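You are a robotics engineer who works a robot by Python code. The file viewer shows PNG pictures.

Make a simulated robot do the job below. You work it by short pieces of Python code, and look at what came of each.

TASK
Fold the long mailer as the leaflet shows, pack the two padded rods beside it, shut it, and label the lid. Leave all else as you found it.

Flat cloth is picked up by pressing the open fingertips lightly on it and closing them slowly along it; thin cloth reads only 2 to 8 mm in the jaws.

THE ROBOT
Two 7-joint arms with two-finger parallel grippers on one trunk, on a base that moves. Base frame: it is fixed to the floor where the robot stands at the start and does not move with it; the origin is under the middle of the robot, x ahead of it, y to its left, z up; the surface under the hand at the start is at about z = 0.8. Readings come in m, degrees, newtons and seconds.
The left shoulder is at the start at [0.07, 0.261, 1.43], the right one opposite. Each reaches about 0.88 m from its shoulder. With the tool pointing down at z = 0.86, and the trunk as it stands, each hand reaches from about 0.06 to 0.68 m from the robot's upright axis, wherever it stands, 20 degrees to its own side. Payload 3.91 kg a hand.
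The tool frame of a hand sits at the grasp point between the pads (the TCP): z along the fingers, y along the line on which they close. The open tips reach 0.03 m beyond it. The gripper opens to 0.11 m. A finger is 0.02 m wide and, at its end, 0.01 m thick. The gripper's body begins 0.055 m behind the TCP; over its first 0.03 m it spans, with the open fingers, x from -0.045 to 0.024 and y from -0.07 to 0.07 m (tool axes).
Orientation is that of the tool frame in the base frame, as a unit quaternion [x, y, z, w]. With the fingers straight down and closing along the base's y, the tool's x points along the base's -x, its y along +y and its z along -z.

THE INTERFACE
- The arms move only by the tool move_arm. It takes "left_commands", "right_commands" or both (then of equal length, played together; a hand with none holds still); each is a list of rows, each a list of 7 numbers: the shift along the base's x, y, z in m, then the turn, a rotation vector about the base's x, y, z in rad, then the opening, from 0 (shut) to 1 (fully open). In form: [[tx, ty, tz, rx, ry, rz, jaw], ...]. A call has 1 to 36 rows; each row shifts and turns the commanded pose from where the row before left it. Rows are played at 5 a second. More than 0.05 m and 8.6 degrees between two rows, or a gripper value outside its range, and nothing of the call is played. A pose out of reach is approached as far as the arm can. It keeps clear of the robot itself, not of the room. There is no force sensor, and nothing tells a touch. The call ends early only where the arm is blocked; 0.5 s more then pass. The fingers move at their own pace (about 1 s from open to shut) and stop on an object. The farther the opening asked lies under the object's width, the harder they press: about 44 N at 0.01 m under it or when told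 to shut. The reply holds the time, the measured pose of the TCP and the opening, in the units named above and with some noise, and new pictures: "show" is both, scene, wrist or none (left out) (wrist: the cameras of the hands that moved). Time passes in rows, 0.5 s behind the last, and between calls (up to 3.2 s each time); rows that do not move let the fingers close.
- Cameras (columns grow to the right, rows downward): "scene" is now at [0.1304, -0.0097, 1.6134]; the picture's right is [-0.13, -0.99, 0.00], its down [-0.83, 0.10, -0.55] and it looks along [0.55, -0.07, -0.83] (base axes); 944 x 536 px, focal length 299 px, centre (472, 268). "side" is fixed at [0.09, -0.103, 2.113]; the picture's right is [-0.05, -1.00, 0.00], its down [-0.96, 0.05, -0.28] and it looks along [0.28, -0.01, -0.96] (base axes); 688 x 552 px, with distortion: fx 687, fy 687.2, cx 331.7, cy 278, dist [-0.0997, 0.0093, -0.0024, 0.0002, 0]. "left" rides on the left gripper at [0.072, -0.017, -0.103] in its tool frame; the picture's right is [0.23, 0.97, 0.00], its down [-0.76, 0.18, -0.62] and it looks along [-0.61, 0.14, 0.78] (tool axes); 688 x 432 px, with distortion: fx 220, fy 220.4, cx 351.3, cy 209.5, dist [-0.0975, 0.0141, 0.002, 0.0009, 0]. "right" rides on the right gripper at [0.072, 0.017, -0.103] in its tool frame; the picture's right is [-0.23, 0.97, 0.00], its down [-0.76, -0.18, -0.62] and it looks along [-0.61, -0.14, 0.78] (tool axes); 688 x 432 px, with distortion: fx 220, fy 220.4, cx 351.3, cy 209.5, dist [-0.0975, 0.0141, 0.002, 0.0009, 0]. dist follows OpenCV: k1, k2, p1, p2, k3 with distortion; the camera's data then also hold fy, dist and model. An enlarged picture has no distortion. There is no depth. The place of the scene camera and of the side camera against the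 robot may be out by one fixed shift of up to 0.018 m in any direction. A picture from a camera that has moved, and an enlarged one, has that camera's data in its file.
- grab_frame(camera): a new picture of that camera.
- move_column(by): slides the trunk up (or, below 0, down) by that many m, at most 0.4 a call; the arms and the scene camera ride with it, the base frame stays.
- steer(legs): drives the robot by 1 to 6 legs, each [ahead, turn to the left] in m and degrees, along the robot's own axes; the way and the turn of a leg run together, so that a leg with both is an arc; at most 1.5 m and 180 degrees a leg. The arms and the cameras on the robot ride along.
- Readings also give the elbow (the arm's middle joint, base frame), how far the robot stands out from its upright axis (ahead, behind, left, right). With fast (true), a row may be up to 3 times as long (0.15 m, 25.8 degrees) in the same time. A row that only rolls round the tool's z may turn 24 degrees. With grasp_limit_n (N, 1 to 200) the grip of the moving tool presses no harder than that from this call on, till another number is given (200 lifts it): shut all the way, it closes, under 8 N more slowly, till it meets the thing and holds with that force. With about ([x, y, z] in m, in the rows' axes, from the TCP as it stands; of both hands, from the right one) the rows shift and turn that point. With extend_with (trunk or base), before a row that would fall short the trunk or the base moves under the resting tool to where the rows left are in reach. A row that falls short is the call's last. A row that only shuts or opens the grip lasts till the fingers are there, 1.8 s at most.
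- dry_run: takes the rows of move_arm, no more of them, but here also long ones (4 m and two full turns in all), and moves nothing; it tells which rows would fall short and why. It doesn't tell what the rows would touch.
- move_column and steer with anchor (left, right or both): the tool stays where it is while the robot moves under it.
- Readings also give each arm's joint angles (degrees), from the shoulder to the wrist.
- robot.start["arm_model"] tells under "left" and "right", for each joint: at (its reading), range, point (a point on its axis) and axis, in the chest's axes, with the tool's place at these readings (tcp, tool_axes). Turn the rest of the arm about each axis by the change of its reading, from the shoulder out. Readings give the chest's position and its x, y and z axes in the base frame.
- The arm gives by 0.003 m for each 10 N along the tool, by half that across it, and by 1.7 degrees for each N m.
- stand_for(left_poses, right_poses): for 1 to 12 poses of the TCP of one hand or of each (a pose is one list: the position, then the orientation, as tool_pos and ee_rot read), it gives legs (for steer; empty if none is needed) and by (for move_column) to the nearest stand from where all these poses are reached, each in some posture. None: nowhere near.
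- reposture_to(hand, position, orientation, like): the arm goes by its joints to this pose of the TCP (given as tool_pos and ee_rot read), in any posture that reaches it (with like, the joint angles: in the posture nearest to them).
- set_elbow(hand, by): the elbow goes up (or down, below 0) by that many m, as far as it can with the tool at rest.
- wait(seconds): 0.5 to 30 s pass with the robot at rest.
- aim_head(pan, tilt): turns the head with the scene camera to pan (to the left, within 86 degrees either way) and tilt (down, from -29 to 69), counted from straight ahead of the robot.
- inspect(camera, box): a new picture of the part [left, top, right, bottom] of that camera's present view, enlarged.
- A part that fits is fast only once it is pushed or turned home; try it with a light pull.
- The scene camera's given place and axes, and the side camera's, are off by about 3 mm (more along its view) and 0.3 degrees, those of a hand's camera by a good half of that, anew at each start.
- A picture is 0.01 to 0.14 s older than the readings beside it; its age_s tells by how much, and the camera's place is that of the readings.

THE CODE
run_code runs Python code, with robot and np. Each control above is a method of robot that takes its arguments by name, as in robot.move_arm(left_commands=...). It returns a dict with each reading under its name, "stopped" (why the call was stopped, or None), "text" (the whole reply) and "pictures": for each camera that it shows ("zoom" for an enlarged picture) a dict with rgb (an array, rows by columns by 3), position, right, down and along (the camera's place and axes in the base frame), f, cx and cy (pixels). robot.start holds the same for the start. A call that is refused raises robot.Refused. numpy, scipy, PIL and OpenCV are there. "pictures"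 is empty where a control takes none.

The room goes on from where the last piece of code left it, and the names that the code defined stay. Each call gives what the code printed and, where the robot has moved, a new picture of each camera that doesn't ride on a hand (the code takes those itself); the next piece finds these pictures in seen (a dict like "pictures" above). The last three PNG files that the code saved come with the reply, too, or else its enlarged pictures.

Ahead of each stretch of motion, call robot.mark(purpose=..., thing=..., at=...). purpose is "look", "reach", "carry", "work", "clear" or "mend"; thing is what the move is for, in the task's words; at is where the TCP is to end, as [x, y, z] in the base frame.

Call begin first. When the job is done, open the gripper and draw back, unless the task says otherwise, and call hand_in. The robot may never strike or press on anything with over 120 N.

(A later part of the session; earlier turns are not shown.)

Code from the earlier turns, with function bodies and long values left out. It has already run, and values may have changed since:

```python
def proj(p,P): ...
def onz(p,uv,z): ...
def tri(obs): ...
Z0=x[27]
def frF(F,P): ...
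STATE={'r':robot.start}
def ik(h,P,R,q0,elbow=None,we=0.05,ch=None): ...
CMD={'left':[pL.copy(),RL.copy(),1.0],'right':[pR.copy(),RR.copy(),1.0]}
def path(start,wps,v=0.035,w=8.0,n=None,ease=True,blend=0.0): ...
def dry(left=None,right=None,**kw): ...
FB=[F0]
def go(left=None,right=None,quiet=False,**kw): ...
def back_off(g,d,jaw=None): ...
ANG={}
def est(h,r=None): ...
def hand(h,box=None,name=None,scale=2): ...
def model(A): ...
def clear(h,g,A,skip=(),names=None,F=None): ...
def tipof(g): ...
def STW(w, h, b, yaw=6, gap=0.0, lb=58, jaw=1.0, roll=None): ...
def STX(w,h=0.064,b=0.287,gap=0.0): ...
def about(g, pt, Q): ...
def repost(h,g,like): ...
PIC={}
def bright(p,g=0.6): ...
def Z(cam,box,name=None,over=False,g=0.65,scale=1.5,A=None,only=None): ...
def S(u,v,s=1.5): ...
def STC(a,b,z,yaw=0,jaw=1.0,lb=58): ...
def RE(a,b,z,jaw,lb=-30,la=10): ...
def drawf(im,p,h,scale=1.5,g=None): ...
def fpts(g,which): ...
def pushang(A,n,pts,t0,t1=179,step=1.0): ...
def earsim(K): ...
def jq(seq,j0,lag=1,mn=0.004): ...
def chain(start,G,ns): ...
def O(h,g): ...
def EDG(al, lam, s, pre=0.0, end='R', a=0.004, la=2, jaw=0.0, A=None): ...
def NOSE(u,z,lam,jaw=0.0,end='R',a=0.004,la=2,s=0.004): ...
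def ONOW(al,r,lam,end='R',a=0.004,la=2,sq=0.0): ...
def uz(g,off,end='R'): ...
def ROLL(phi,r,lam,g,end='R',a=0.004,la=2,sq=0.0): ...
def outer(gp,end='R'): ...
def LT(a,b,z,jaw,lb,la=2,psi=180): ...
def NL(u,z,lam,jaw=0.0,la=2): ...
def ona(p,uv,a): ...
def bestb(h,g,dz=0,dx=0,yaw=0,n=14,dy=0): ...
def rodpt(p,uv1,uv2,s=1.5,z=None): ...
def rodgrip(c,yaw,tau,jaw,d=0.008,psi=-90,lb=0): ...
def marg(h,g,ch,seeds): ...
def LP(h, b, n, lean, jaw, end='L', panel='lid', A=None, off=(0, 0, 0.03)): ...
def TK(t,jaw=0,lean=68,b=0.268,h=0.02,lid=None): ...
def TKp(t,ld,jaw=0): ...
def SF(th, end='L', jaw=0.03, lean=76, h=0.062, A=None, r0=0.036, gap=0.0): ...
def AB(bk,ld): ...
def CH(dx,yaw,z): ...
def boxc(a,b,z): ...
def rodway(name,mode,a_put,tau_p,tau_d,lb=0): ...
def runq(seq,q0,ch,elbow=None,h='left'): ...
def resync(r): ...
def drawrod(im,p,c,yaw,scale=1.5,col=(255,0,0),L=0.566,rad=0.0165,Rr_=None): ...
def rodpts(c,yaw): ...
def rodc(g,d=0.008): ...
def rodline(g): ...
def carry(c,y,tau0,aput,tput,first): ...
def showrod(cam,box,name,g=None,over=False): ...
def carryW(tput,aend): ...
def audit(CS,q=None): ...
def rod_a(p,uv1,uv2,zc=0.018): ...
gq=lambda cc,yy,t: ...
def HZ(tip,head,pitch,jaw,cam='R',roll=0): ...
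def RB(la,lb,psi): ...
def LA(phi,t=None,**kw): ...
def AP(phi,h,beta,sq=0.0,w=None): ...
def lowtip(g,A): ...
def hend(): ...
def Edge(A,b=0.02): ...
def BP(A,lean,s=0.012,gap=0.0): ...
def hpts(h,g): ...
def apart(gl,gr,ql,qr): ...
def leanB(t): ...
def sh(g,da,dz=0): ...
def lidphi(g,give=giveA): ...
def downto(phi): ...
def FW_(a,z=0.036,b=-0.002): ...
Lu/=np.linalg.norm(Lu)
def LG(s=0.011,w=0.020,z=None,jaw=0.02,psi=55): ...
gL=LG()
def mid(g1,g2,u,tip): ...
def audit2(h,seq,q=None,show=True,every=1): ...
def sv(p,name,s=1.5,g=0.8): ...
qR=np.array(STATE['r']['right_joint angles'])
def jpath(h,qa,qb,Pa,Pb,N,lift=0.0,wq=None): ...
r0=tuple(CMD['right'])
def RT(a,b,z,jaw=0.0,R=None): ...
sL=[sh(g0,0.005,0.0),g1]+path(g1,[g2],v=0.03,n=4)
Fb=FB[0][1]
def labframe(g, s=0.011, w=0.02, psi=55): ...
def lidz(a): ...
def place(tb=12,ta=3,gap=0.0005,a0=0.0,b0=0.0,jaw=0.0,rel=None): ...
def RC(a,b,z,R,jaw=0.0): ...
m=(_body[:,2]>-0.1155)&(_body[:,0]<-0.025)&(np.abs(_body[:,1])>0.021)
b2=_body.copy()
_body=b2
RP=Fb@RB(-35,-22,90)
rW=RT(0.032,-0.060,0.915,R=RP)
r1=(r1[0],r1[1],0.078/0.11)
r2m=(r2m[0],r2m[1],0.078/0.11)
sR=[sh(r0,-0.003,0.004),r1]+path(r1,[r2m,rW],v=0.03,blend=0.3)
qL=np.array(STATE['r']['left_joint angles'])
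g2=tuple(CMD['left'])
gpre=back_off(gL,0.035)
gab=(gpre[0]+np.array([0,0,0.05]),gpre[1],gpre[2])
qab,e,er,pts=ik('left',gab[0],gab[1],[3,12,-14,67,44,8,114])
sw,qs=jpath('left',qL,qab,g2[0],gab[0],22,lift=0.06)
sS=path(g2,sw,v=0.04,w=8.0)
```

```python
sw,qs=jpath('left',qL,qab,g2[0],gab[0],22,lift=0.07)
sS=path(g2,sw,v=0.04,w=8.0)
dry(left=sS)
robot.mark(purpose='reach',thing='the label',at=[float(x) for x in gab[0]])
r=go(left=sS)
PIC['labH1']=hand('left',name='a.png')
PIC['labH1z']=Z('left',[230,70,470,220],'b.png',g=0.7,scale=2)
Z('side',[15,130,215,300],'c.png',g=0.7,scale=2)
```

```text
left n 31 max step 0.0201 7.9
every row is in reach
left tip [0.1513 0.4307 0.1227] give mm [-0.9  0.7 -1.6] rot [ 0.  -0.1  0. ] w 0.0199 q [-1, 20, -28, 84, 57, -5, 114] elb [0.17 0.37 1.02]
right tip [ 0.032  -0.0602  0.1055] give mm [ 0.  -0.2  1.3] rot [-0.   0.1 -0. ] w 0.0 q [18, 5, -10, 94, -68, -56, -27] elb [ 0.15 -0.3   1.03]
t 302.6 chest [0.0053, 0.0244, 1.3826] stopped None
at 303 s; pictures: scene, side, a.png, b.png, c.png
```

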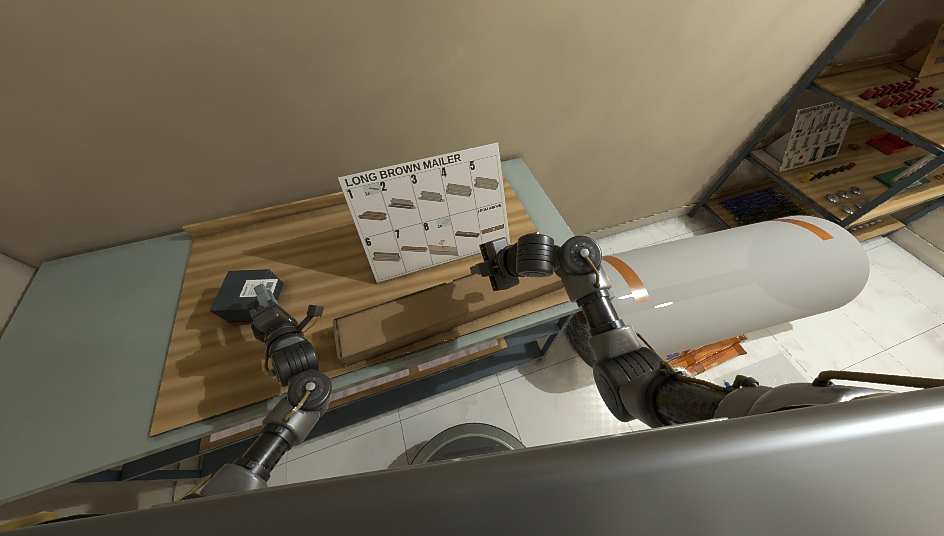

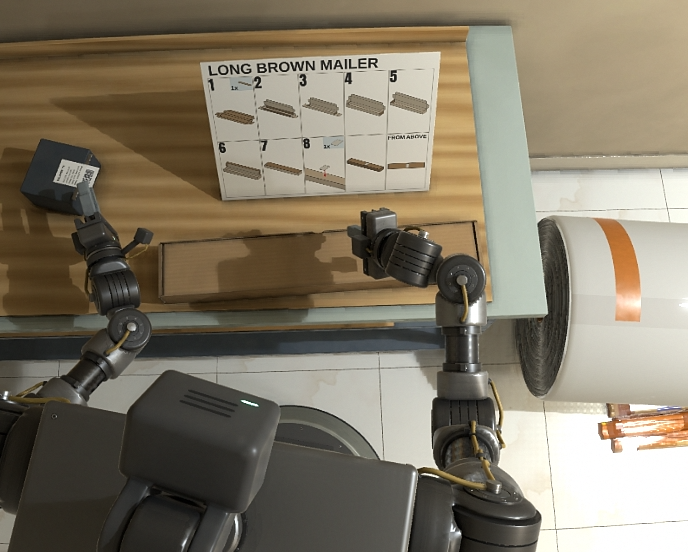

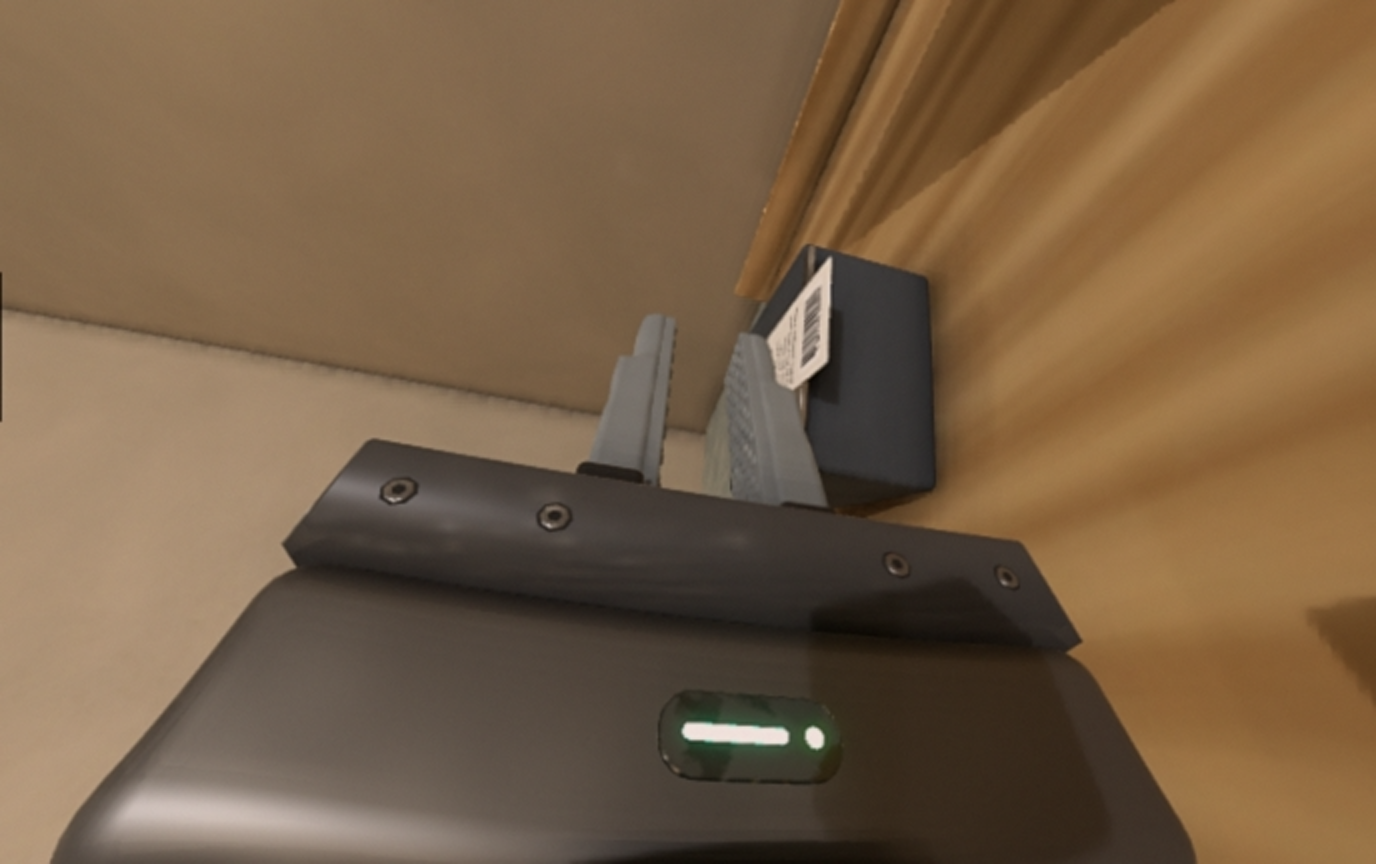

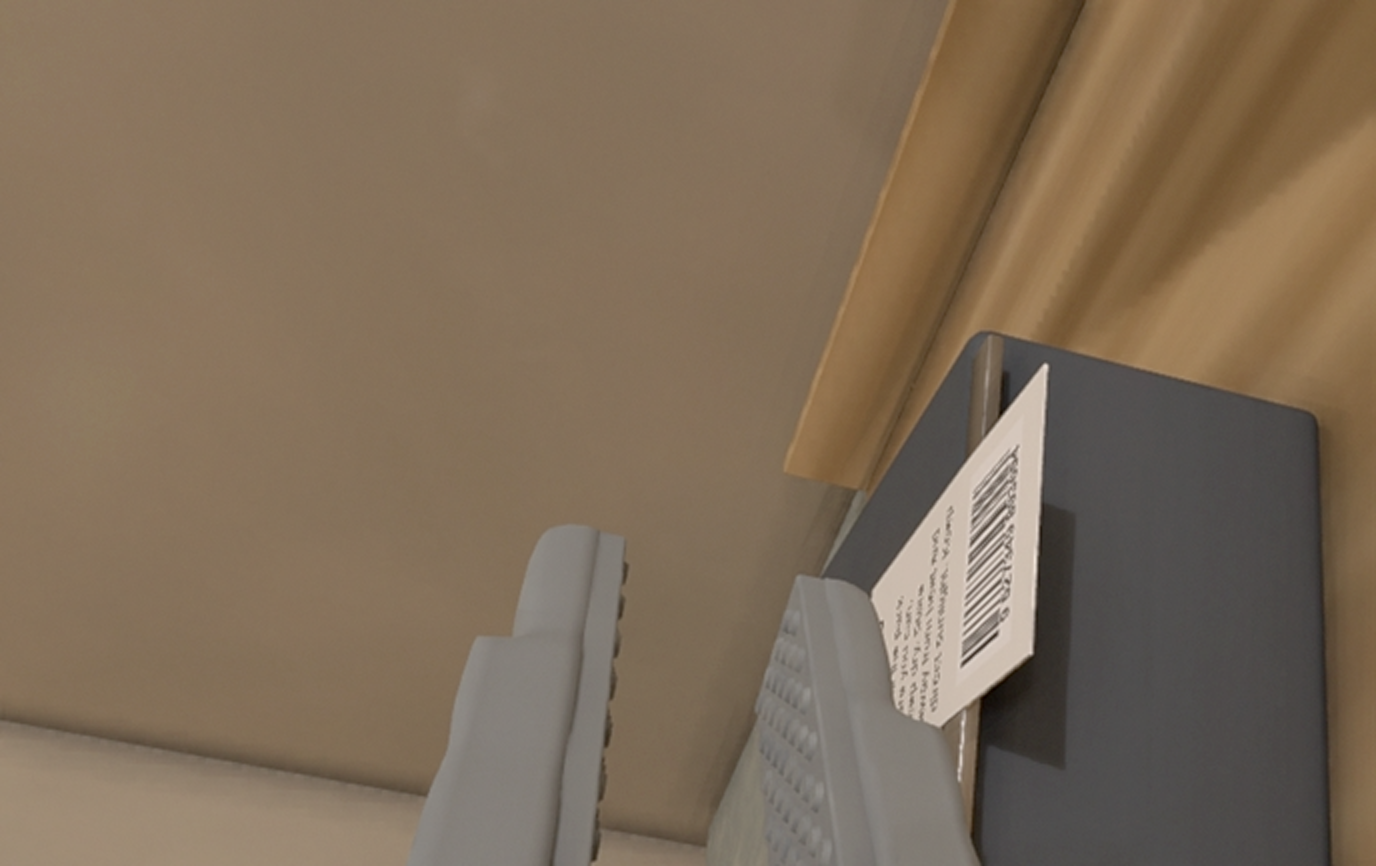

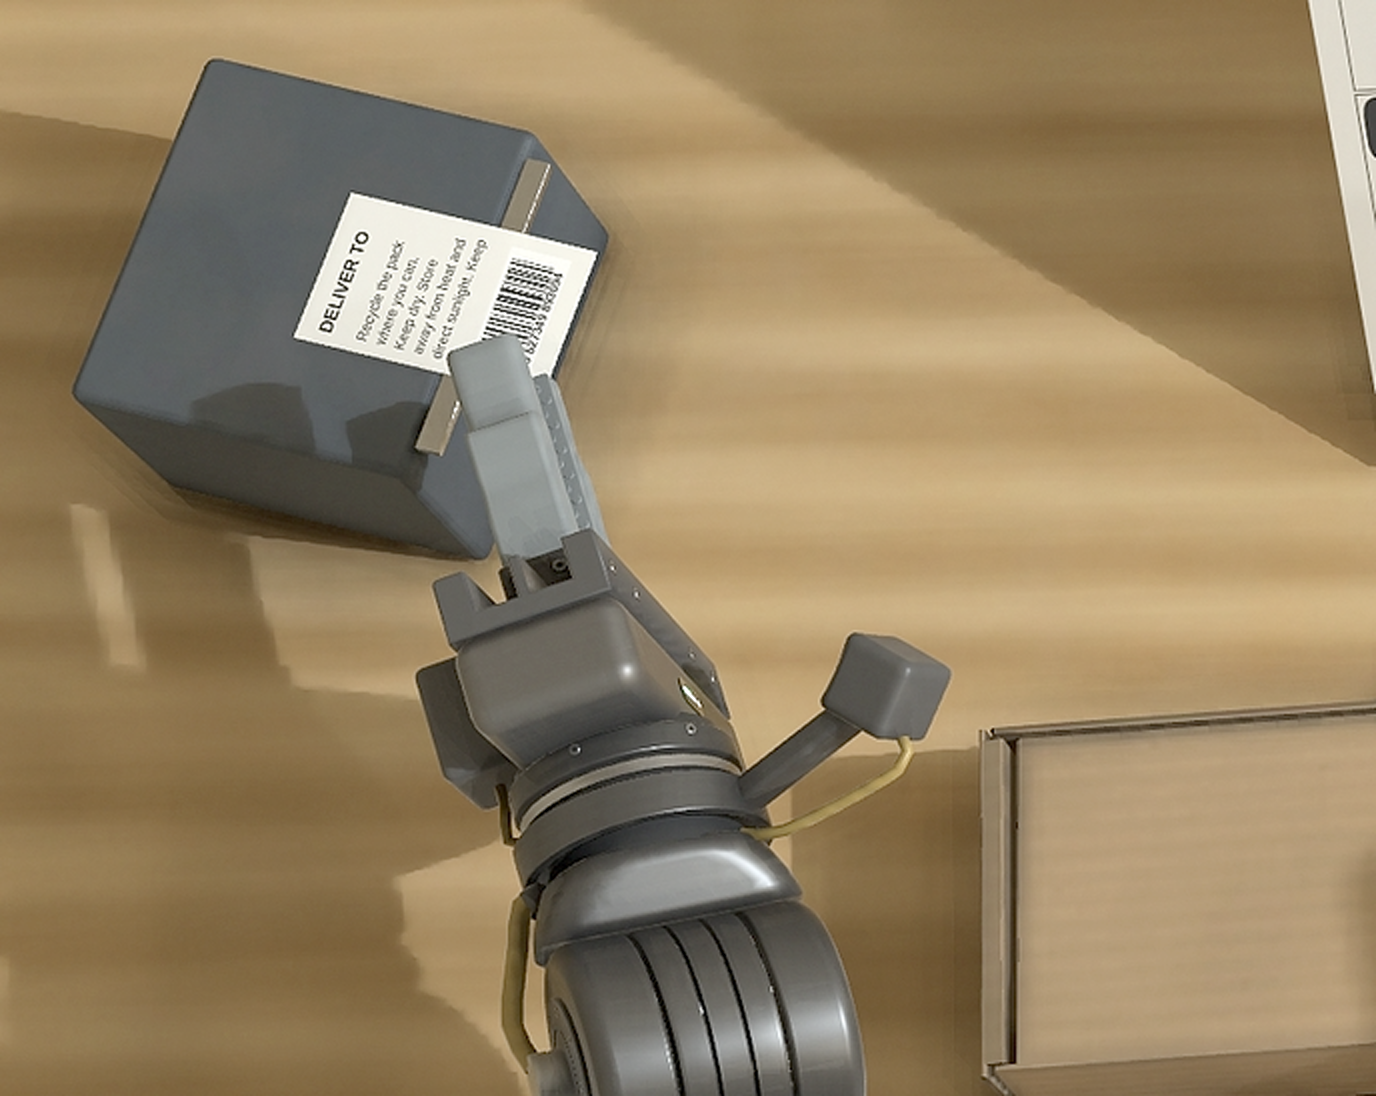

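```python
pz=PIC['labH1z']; ps=PIC['labS2']; pc=PIC['labC2']
def U(u,v,s): return ((u+0.5)/s-0.5,(v+0.5)/s-0.5)
print('far',tri([(pz,U(1046,364,2)),(ps,U(840,353,1.5))]),tri([(pz,U(1046,364,2)),(pc,U(998,306,1.5))]))
print('near',tri([(pz,U(1032,654,2)),(ps,U(763,559,1.5))]),tri([(pz,U(1032,654,2)),(pc,U(906,487,1.5))]))
for z in (0.880,0.883,0.886,0.889):
    a=onz(pz,U(1046,364,2),z); b=onz(pz,U(1032,654,2),z); print(z,a,b,np.linalg.norm(a-b))
# finger tips in the same picture (pad corners, camera side)
P,R=est('left')
for y in(-0.01,0.01): print(np.array(proj(pz,P+R@[0.01,y,0.03]))*2)
print(P+R@[0,0,0.03],pz['position'])
```

```text
far (array([0.6928, 0.3302, 0.8841]), [0.0007, 0.0007]) (array([0.6919, 0.3305, 0.8843]), [0.0, 0.0])
near (array([0.6442, 0.3445, 0.8843]), [0.0008, 0.0008]) (array([0.6437, 0.3448, 0.8843]), [0.0002, 0.0002])
0.88 [0.7026 0.3371 0.88  ] [0.651  0.3523 0.88  ] 0.05383746729236096
0.883 [0.6952 0.3325 0.883 ] [0.6458 0.3471 0.883 ] 0.05156650425718378
0.886 [0.6878 0.328  0.886 ] [0.6406 0.3419 0.886 ] 0.049295541222006474
0.889 [0.6804 0.3234 0.889 ] [0.6353 0.3367 0.889 ] 0.04702457818682928
[[644.3268 524.8879]]
[[801.3477 558.9354]]
[0.6323 0.3386 0.9335] [0.5275 0.2289 0.9511]
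at 303 s; pictures: none, as the robot has not moved
```

```python
L0=np.array([0.644,0.3445]); ZL=0.884
offL=np.array([0.0009,-0.0007,0.0016])
def addo(g,o): return (g[0]+o,g[1],g[2])
gL=LG(s=0.011,w=0.021); gLc=addo(gL,offL)
gp=back_off(gLc,0.032)
seq=path(tuple(CMD['left']),[gp,gLc],v=0.016,blend=0.35)
q=audit2('left',seq)
dry(left=seq)
```

```text
0 [0.634 0.338 0.929] f+/disp 4 body/stL 31 body/owL 31 body/back 33 | arm box 47 tab 54 [-1, 20, -28, 82, 57, -5, 114] 0.0
1 [0.635 0.338 0.916] f+/disp 1 body/owL 22 body/stL 22 body/back 24 | arm box 40 tab 44 [0, 19, -28, 79, 56, -3, 116] 0.0
2 [0.636 0.338 0.902] f+/disp 8 f-/disp 12 body/owL 13 body/stL 14 | arm box 32 tab 32 [0, 18, -28, 75, 56, -1, 118] 0.0
3 [0.638 0.339 0.888] f-/disp 1 body/stL 7 body/owL 7 body/back 10 | arm box 27 tab 21 [1, 16, -28, 70, 55, 2, 120] 0.0
4 [0.65  0.342 0.886] f-/disp 1 body/stL 9 body/owL 9 body/back 13 | arm box 17 tab 19 [3, 16, -27, 67, 54, 2, 121] 0.0
5 [0.662 0.346 0.886] f-/disp 1 body/owL 12 body/stL 12 body/beL 16 | arm box 13 tab 19 [5, 16, -27, 65, 53, 3, 122] 0.0
6 [0.668 0.348 0.886] f-/disp 1 body/disp 12 body/stL 14 body/owL 14 | arm box 11 tab 20 [6, 16, -26, 64, 53, 3, 123] 0.0
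left n 7 max step 0.0147 0.0
every row is in reach
at 303 s; pictures: scene, side
```

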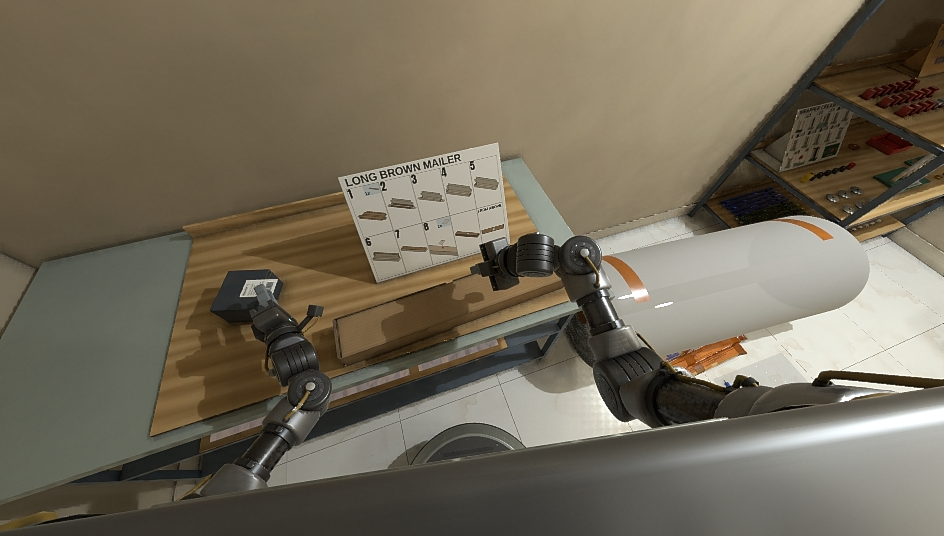

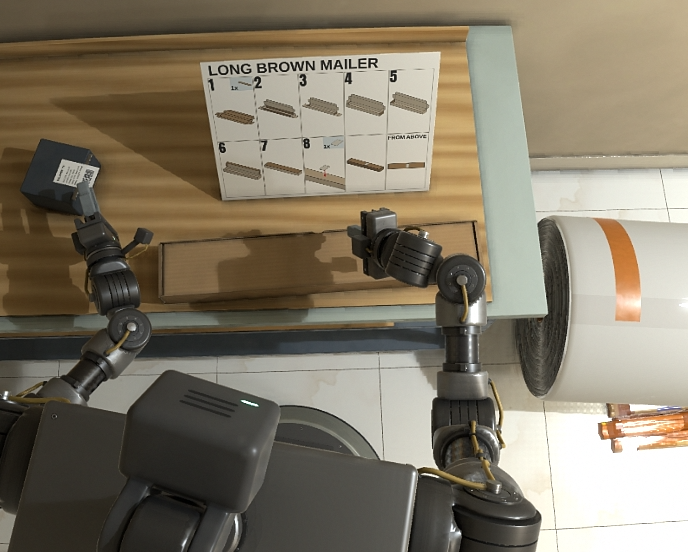

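```python
robot.mark(purpose='reach',thing='the label',at=[float(x) for x in gLc[0]])
r=go(left=seq)
P,R=est('left'); print('tip',P+R@[0,0,0.03])
PIC['labH2z']=Z('left',[280,110,440,210],'a.png',g=0.7,scale=2)
Z('side',[15,130,215,300],'b.png',g=0.7,scale=2)
```

```text
left tip [0.1876 0.4387 0.0742] give mm [ 0.1 -0.6 -0.7] rot [ 0.1 -0.2  0. ] w 0.0199 q [6, 16, -27, 63, 53, 3, 123] elb [0.21 0.34 1.02]
right tip [ 0.0324 -0.06    0.1059] give mm [0.4 0.1 1.7] rot [-0.1  0.1  0. ] w 0.0 q [18, 5, -10, 94, -68, -56, -26] elb [ 0.15 -0.3   1.03]
t 304.5 chest [0.0057, 0.0251, 1.3824] stopped None
tip [0.6683 0.3475 0.8849]
at 304 s; pictures: scene, side, a.png, b.png
```

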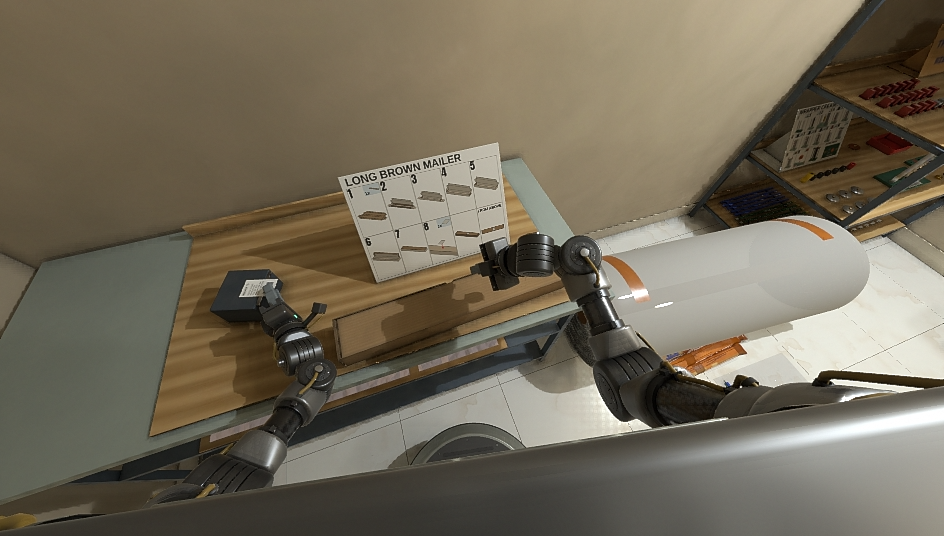

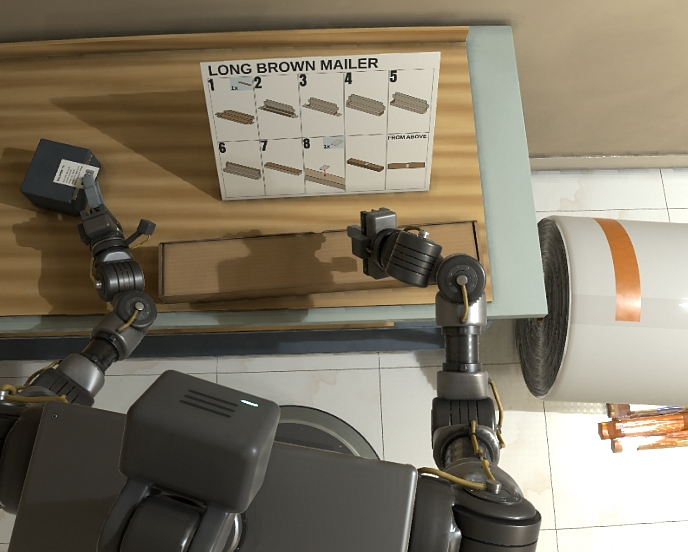

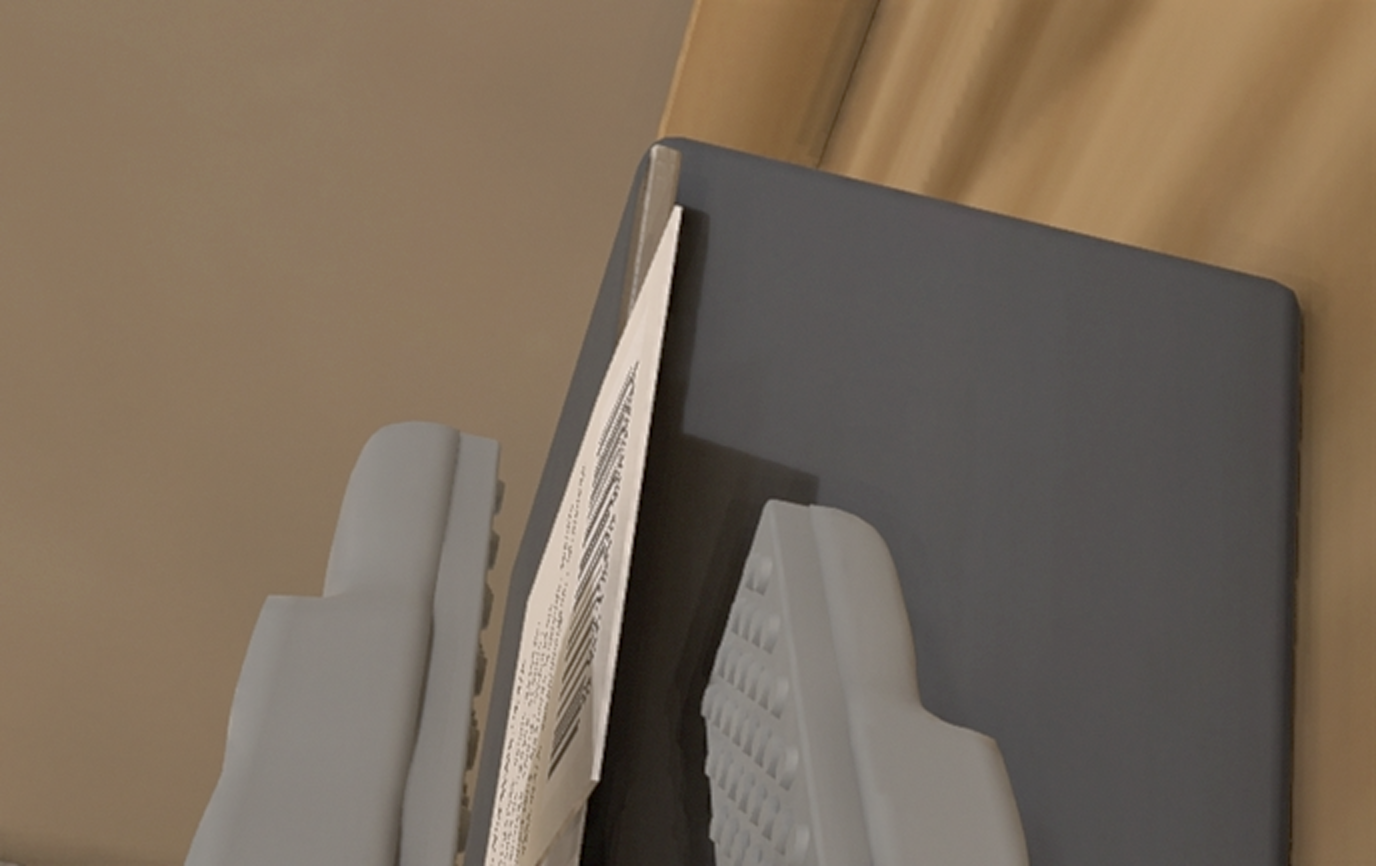

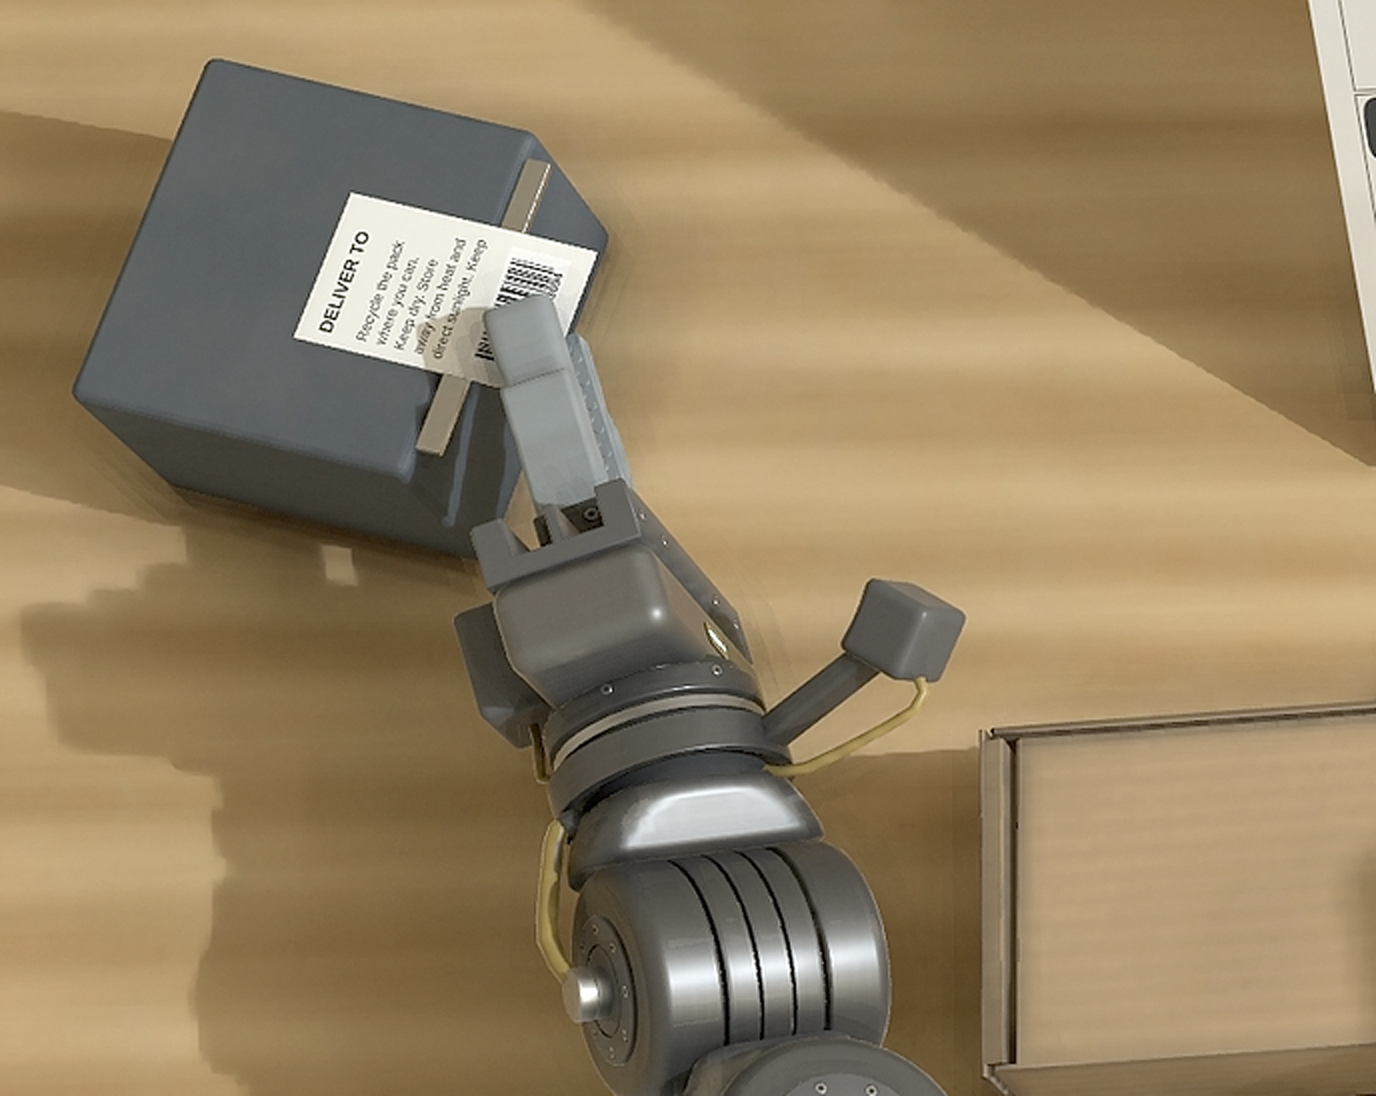

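```python
robot.mark(purpose='reach',thing='the label',at=[float(x) for x in gLc[0]])
gc=(gLc[0],gLc[1],0.0)
r=go(left=[gc])
Z('left',[280,110,440,210],'a.png',g=0.7,scale=2)
Lo=-np.r_[Lu,0]
g_p=(gc[0]+Lo*0.006+np.array([0,0,0.010]),gc[1],0.0)
robot.mark(purpose='carry',thing='the label',at=[float(x) for x in g_p[0]])
r=go(left=path(gc,[g_p],n=4))
Z('left',[280,110,440,210],'b.png',g=0.7,scale=2)
Z('side',[15,130,215,300],'c.png',g=0.7,scale=2)
```

```text
left tip [0.188  0.4407 0.0744] give mm [ 0.5  1.3 -0.4] rot [-0.3  0.   0. ] w 0.0 q [6, 17, -26, 64, 53, 2, 123] elb [0.21 0.34 1.02]
right tip [ 0.0324 -0.0598  0.1059] give mm [0.4 0.2 1.7] rot [-0.1  0.1  0. ] w 0.0 q [18, 5, -10, 94, -68, -56, -26] elb [ 0.15 -0.3   1.03]
t 305.2 chest [0.0057, 0.0253, 1.3824] stopped None
left tip [0.1859 0.4351 0.0835] give mm [ 0.4  1.4 -1.3] rot [-0.4  0.   0. ] w 0.0 q [5, 17, -27, 67, 53, 1, 121] elb [0.21 0.35 1.02]
right tip [ 0.0324 -0.06    0.1059] give mm [ 0.4 -0.   1.7] rot [-0.1  0.1  0. ] w 0.0 q [18, 5, -10, 94, -68, -56, -26] elb [ 0.15 -0.3   1.03]
t 306.4 chest [0.0057, 0.0251, 1.3824] stopped None
at 306 s; pictures: scene, side, a.png, b.png, c.png
```

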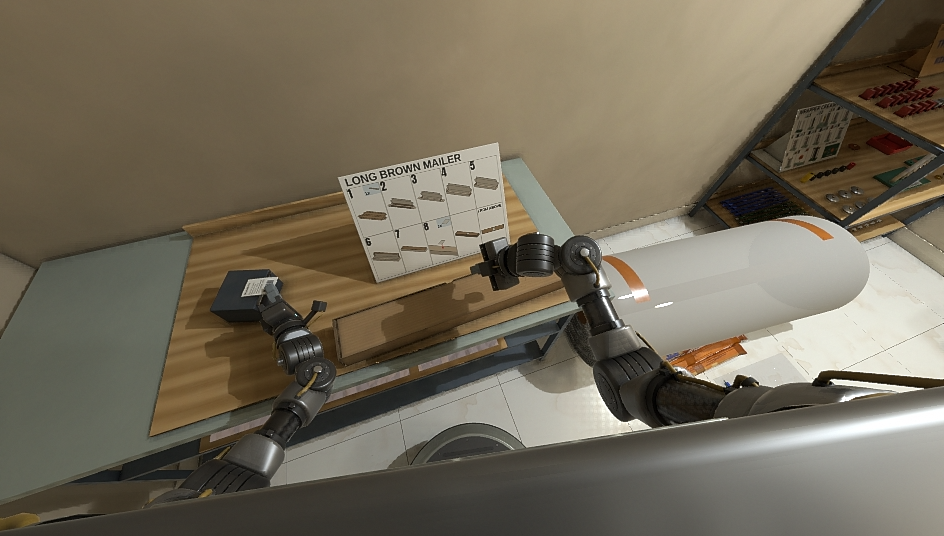

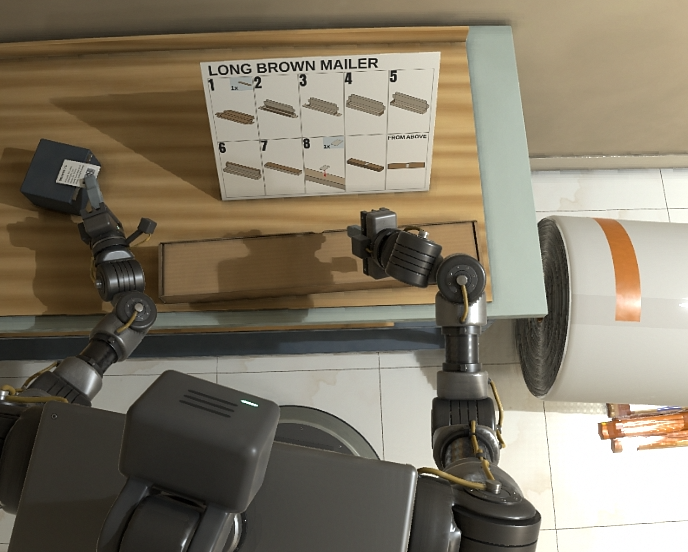

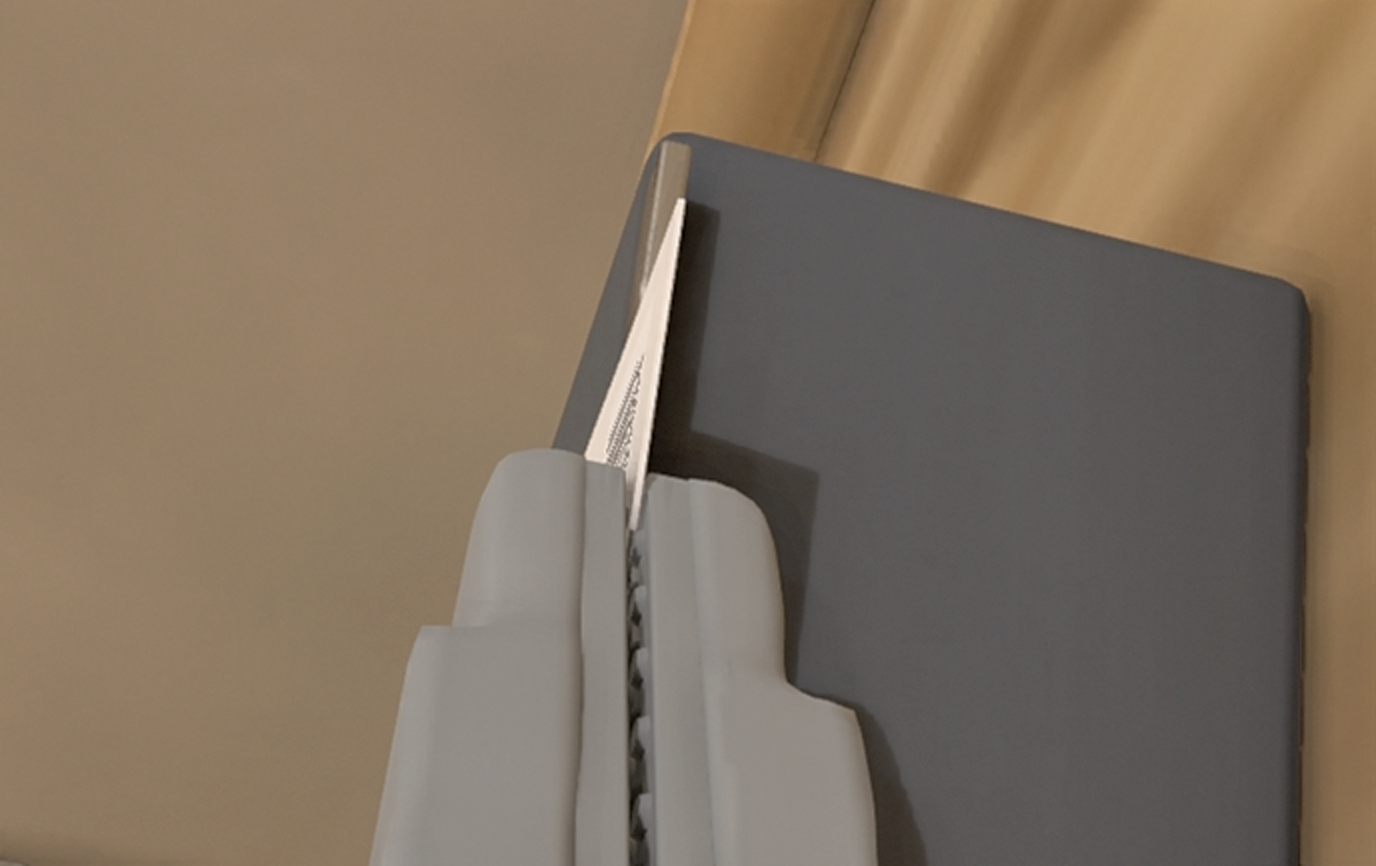

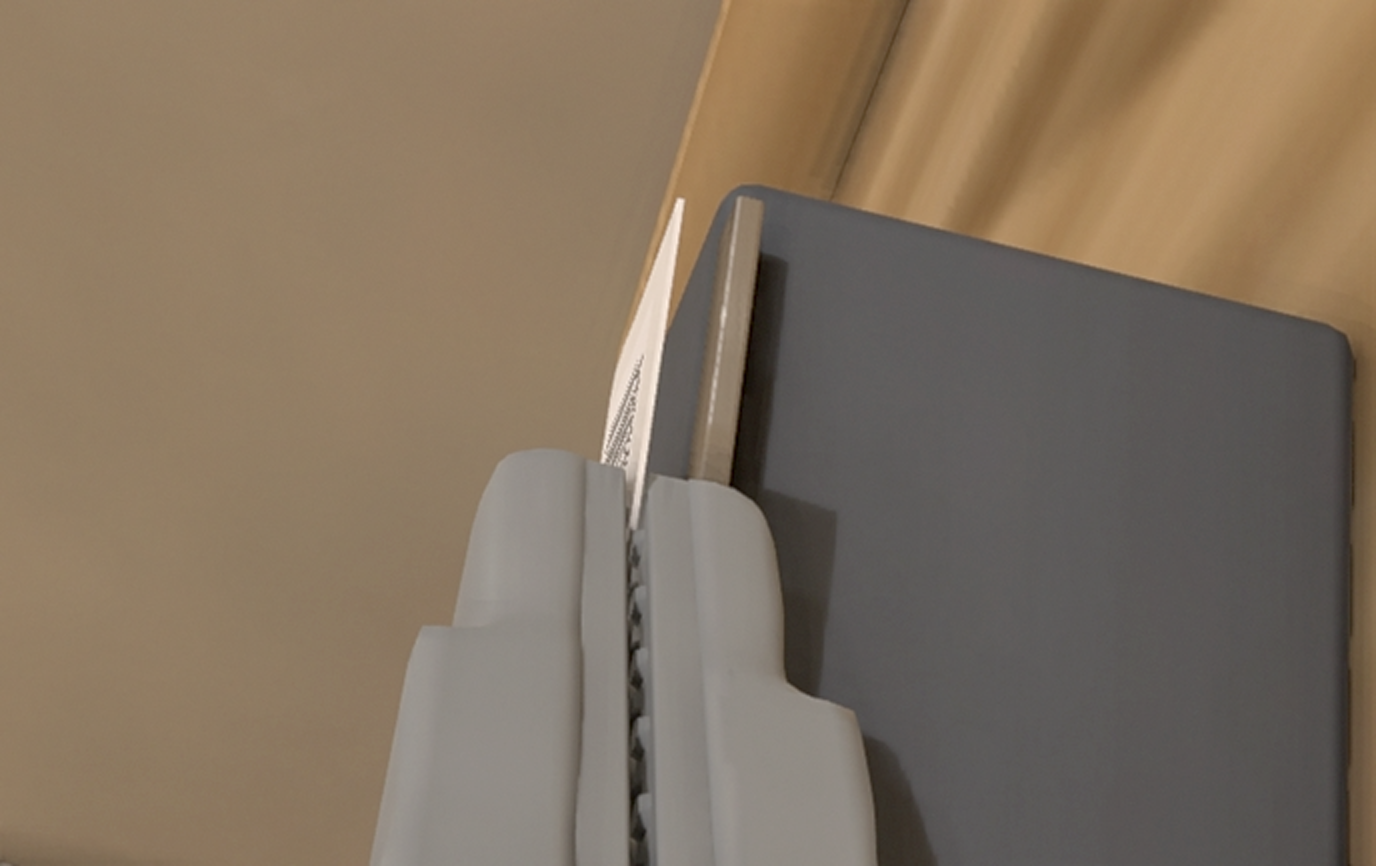

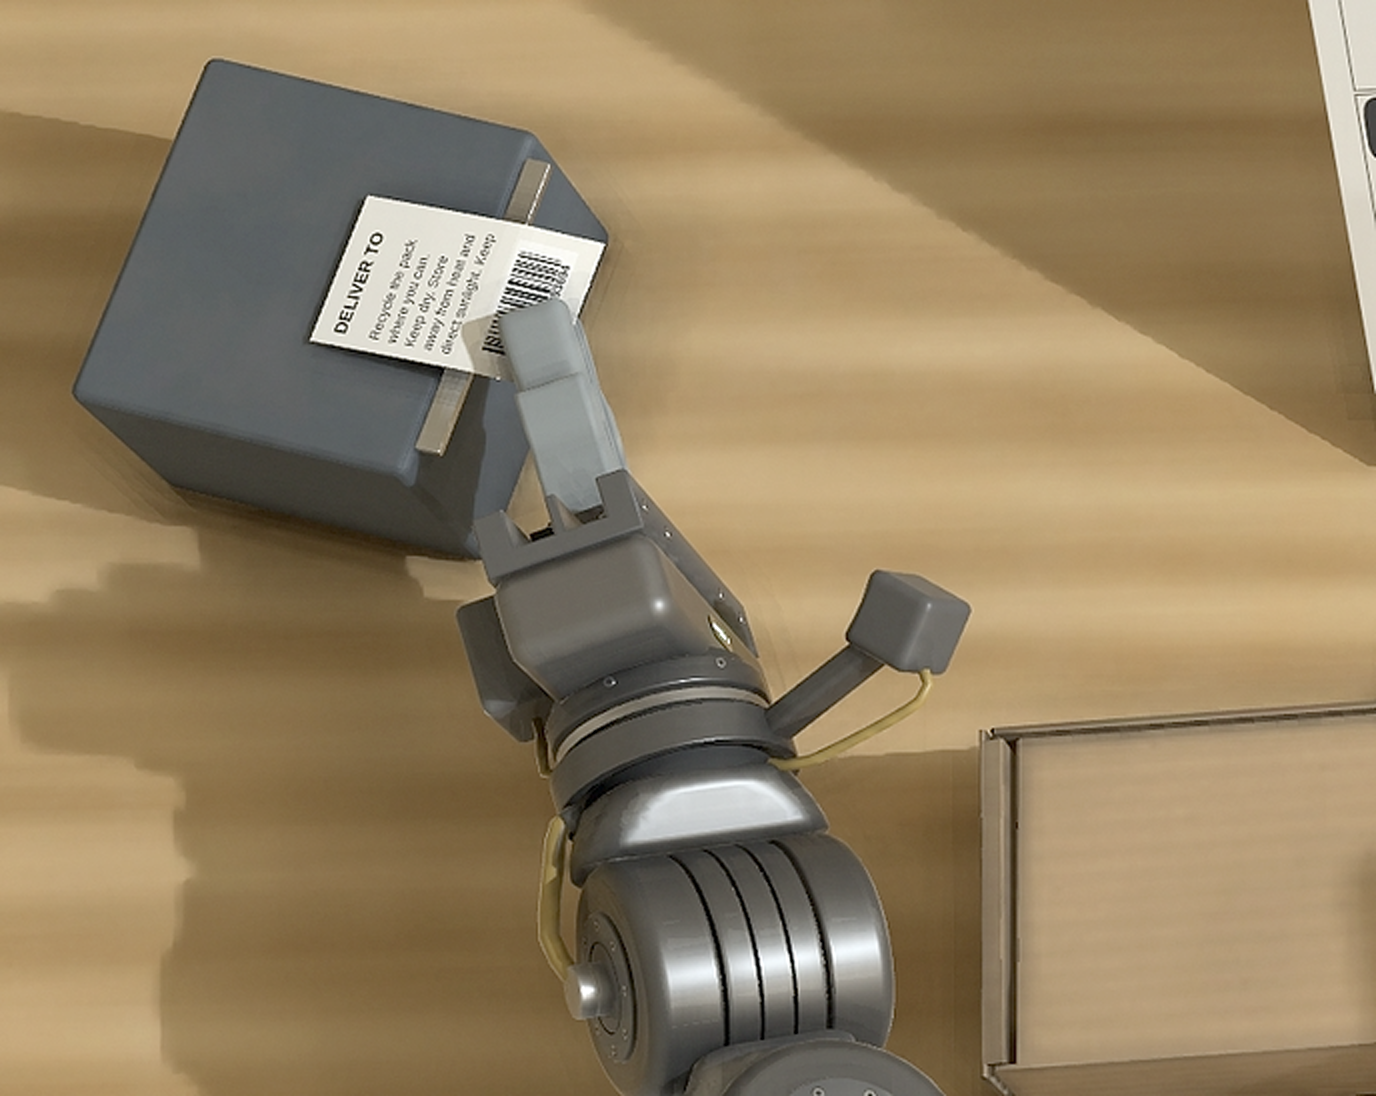

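```python
gs=tuple(CMD['left'])
w1=HZ([0.655,0.325,0.945],16,0,0.0); w2=HZ([0.60,0.20,0.965],-8,0,0.0)
gH=HZ(frF(FB[0],[-0.029,0.006,0.950]),-53.55,0,0.0)
sC=path(gs,[w1,w2,gH],v=0.035,w=7.5,blend=0.8)
q=audit2('left',sC,every=2)
print(apart(gH,tuple(CMD['right']),q,np.array(STATE['r']['right_joint angles'])))
dry(left=sC+[place(13,3)])
```

```text
0 [0.664 0.338 0.908] f+/disp 1 f-/disp 8 body/stL 17 body/owL 17 | arm box 17 tab 37 [4, 18, -28, 72, 54, -1, 119] 0.0
2 [0.646 0.303 0.948] f+/disp 35 body/owL 38 body/stL 38 body/back 40 | arm box 52 tab 70 [0, 21, -31, 87, 53, -7, 112] 0.0
4 [0.618 0.239 0.959] body/stL 35 body/owL 35 body/iwL 35 body/front 36 | arm box 84 tab 83 [-3, 25, -36, 95, 48, -5, 111] 0.0
6 [0.589 0.174 0.964] body/stL 40 body/iwL 40 body/owL 40 body/lid 40 | arm box 104 tab 90 [-4, 27, -41, 99, 43, -3, 110] 0.0
8 [0.56 0.11 0.96] body/back 37 body/lid 37 body/sfL 39 body/stL 40 | arm box 114 tab 90 [-3, 26, -46, 101, 39, -1, 109] 0.0
10 [0.529 0.045 0.957] body/back 33 body/lid 33 body/sfL 67 body/iwL 70 | arm box 119 tab 89 [-1, 25, -51, 100, 33, 1, 108] 0.0
12 [ 0.499 -0.019  0.954] body/back 30 body/lid 30 f+/back 75 f+/lid 75 | arm box 120 tab 88 [2, 24, -56, 99, 27, 2, 108] 0.0
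14 [ 0.469 -0.078  0.951] body/back 27 body/lid 27 f+/back 72 f+/lid 72 | arm box 116 tab 86 [5, 21, -60, 96, 21, 4, 108] 0.0
15 [ 0.463 -0.091  0.95 ] body/back 27 body/lid 27 f+/back 71 f+/lid 71 | arm box 114 tab 86 [6, 21, -61, 95, 20, 4, 108] 0.0
(np.float64(0.055), array([  6.0605,  20.6267, -60.6482,  95.4968,  19.9061,   3.8316, 107.6797]), array([ 17.2154,   5.0782, -10.5872,  94.0323, -66.7152, -55.3025, -27.3837]))
left n 17 max step 0.0655 13.3
every row is in reach
at 306 s; pictures: scene, side
```

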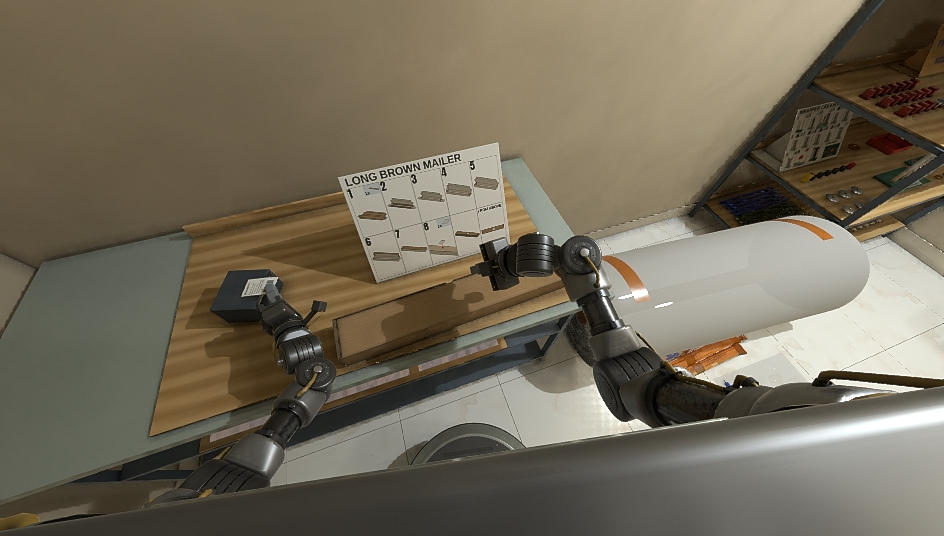

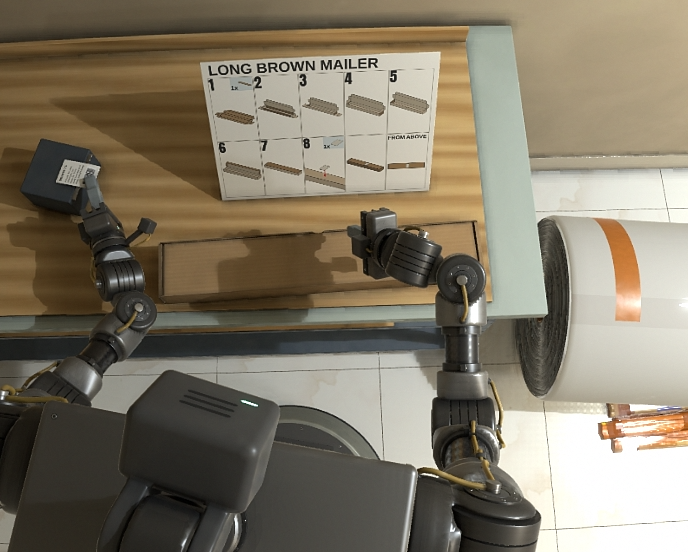

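```python
robot.mark(purpose='carry',thing='the label',at=[float(x) for x in gH[0]])
r=go(left=sC)
PIC['hL']=Z('left',[260,90,460,215],'a.png',g=0.7,scale=2)
PIC['hR']=hand('right',name='b.png')
PIC['hS']=Z('side',[250,190,390,310],'c.png',g=0.7,scale=2)
```

```text
left tip [-0.0285  0.005   0.1377] give mm [ 0.4 -1.  -1.6] rot [-0.2  0.3  0.1] w 0.0 q [7, 21, -62, 95, 21, 4, 108] elb [0.21 0.36 1.02]
right tip [ 0.0321 -0.06    0.1059] give mm [0.2 0.  1.7] rot [-0.1  0.1  0.1] w 0.0 q [18, 5, -10, 94, -68, -56, -26] elb [ 0.15 -0.3   1.03]
t 310.1 chest [0.0054, 0.025, 1.3824] stopped None
at 310 s; pictures: scene, side, a.png, b.png, c.png
```

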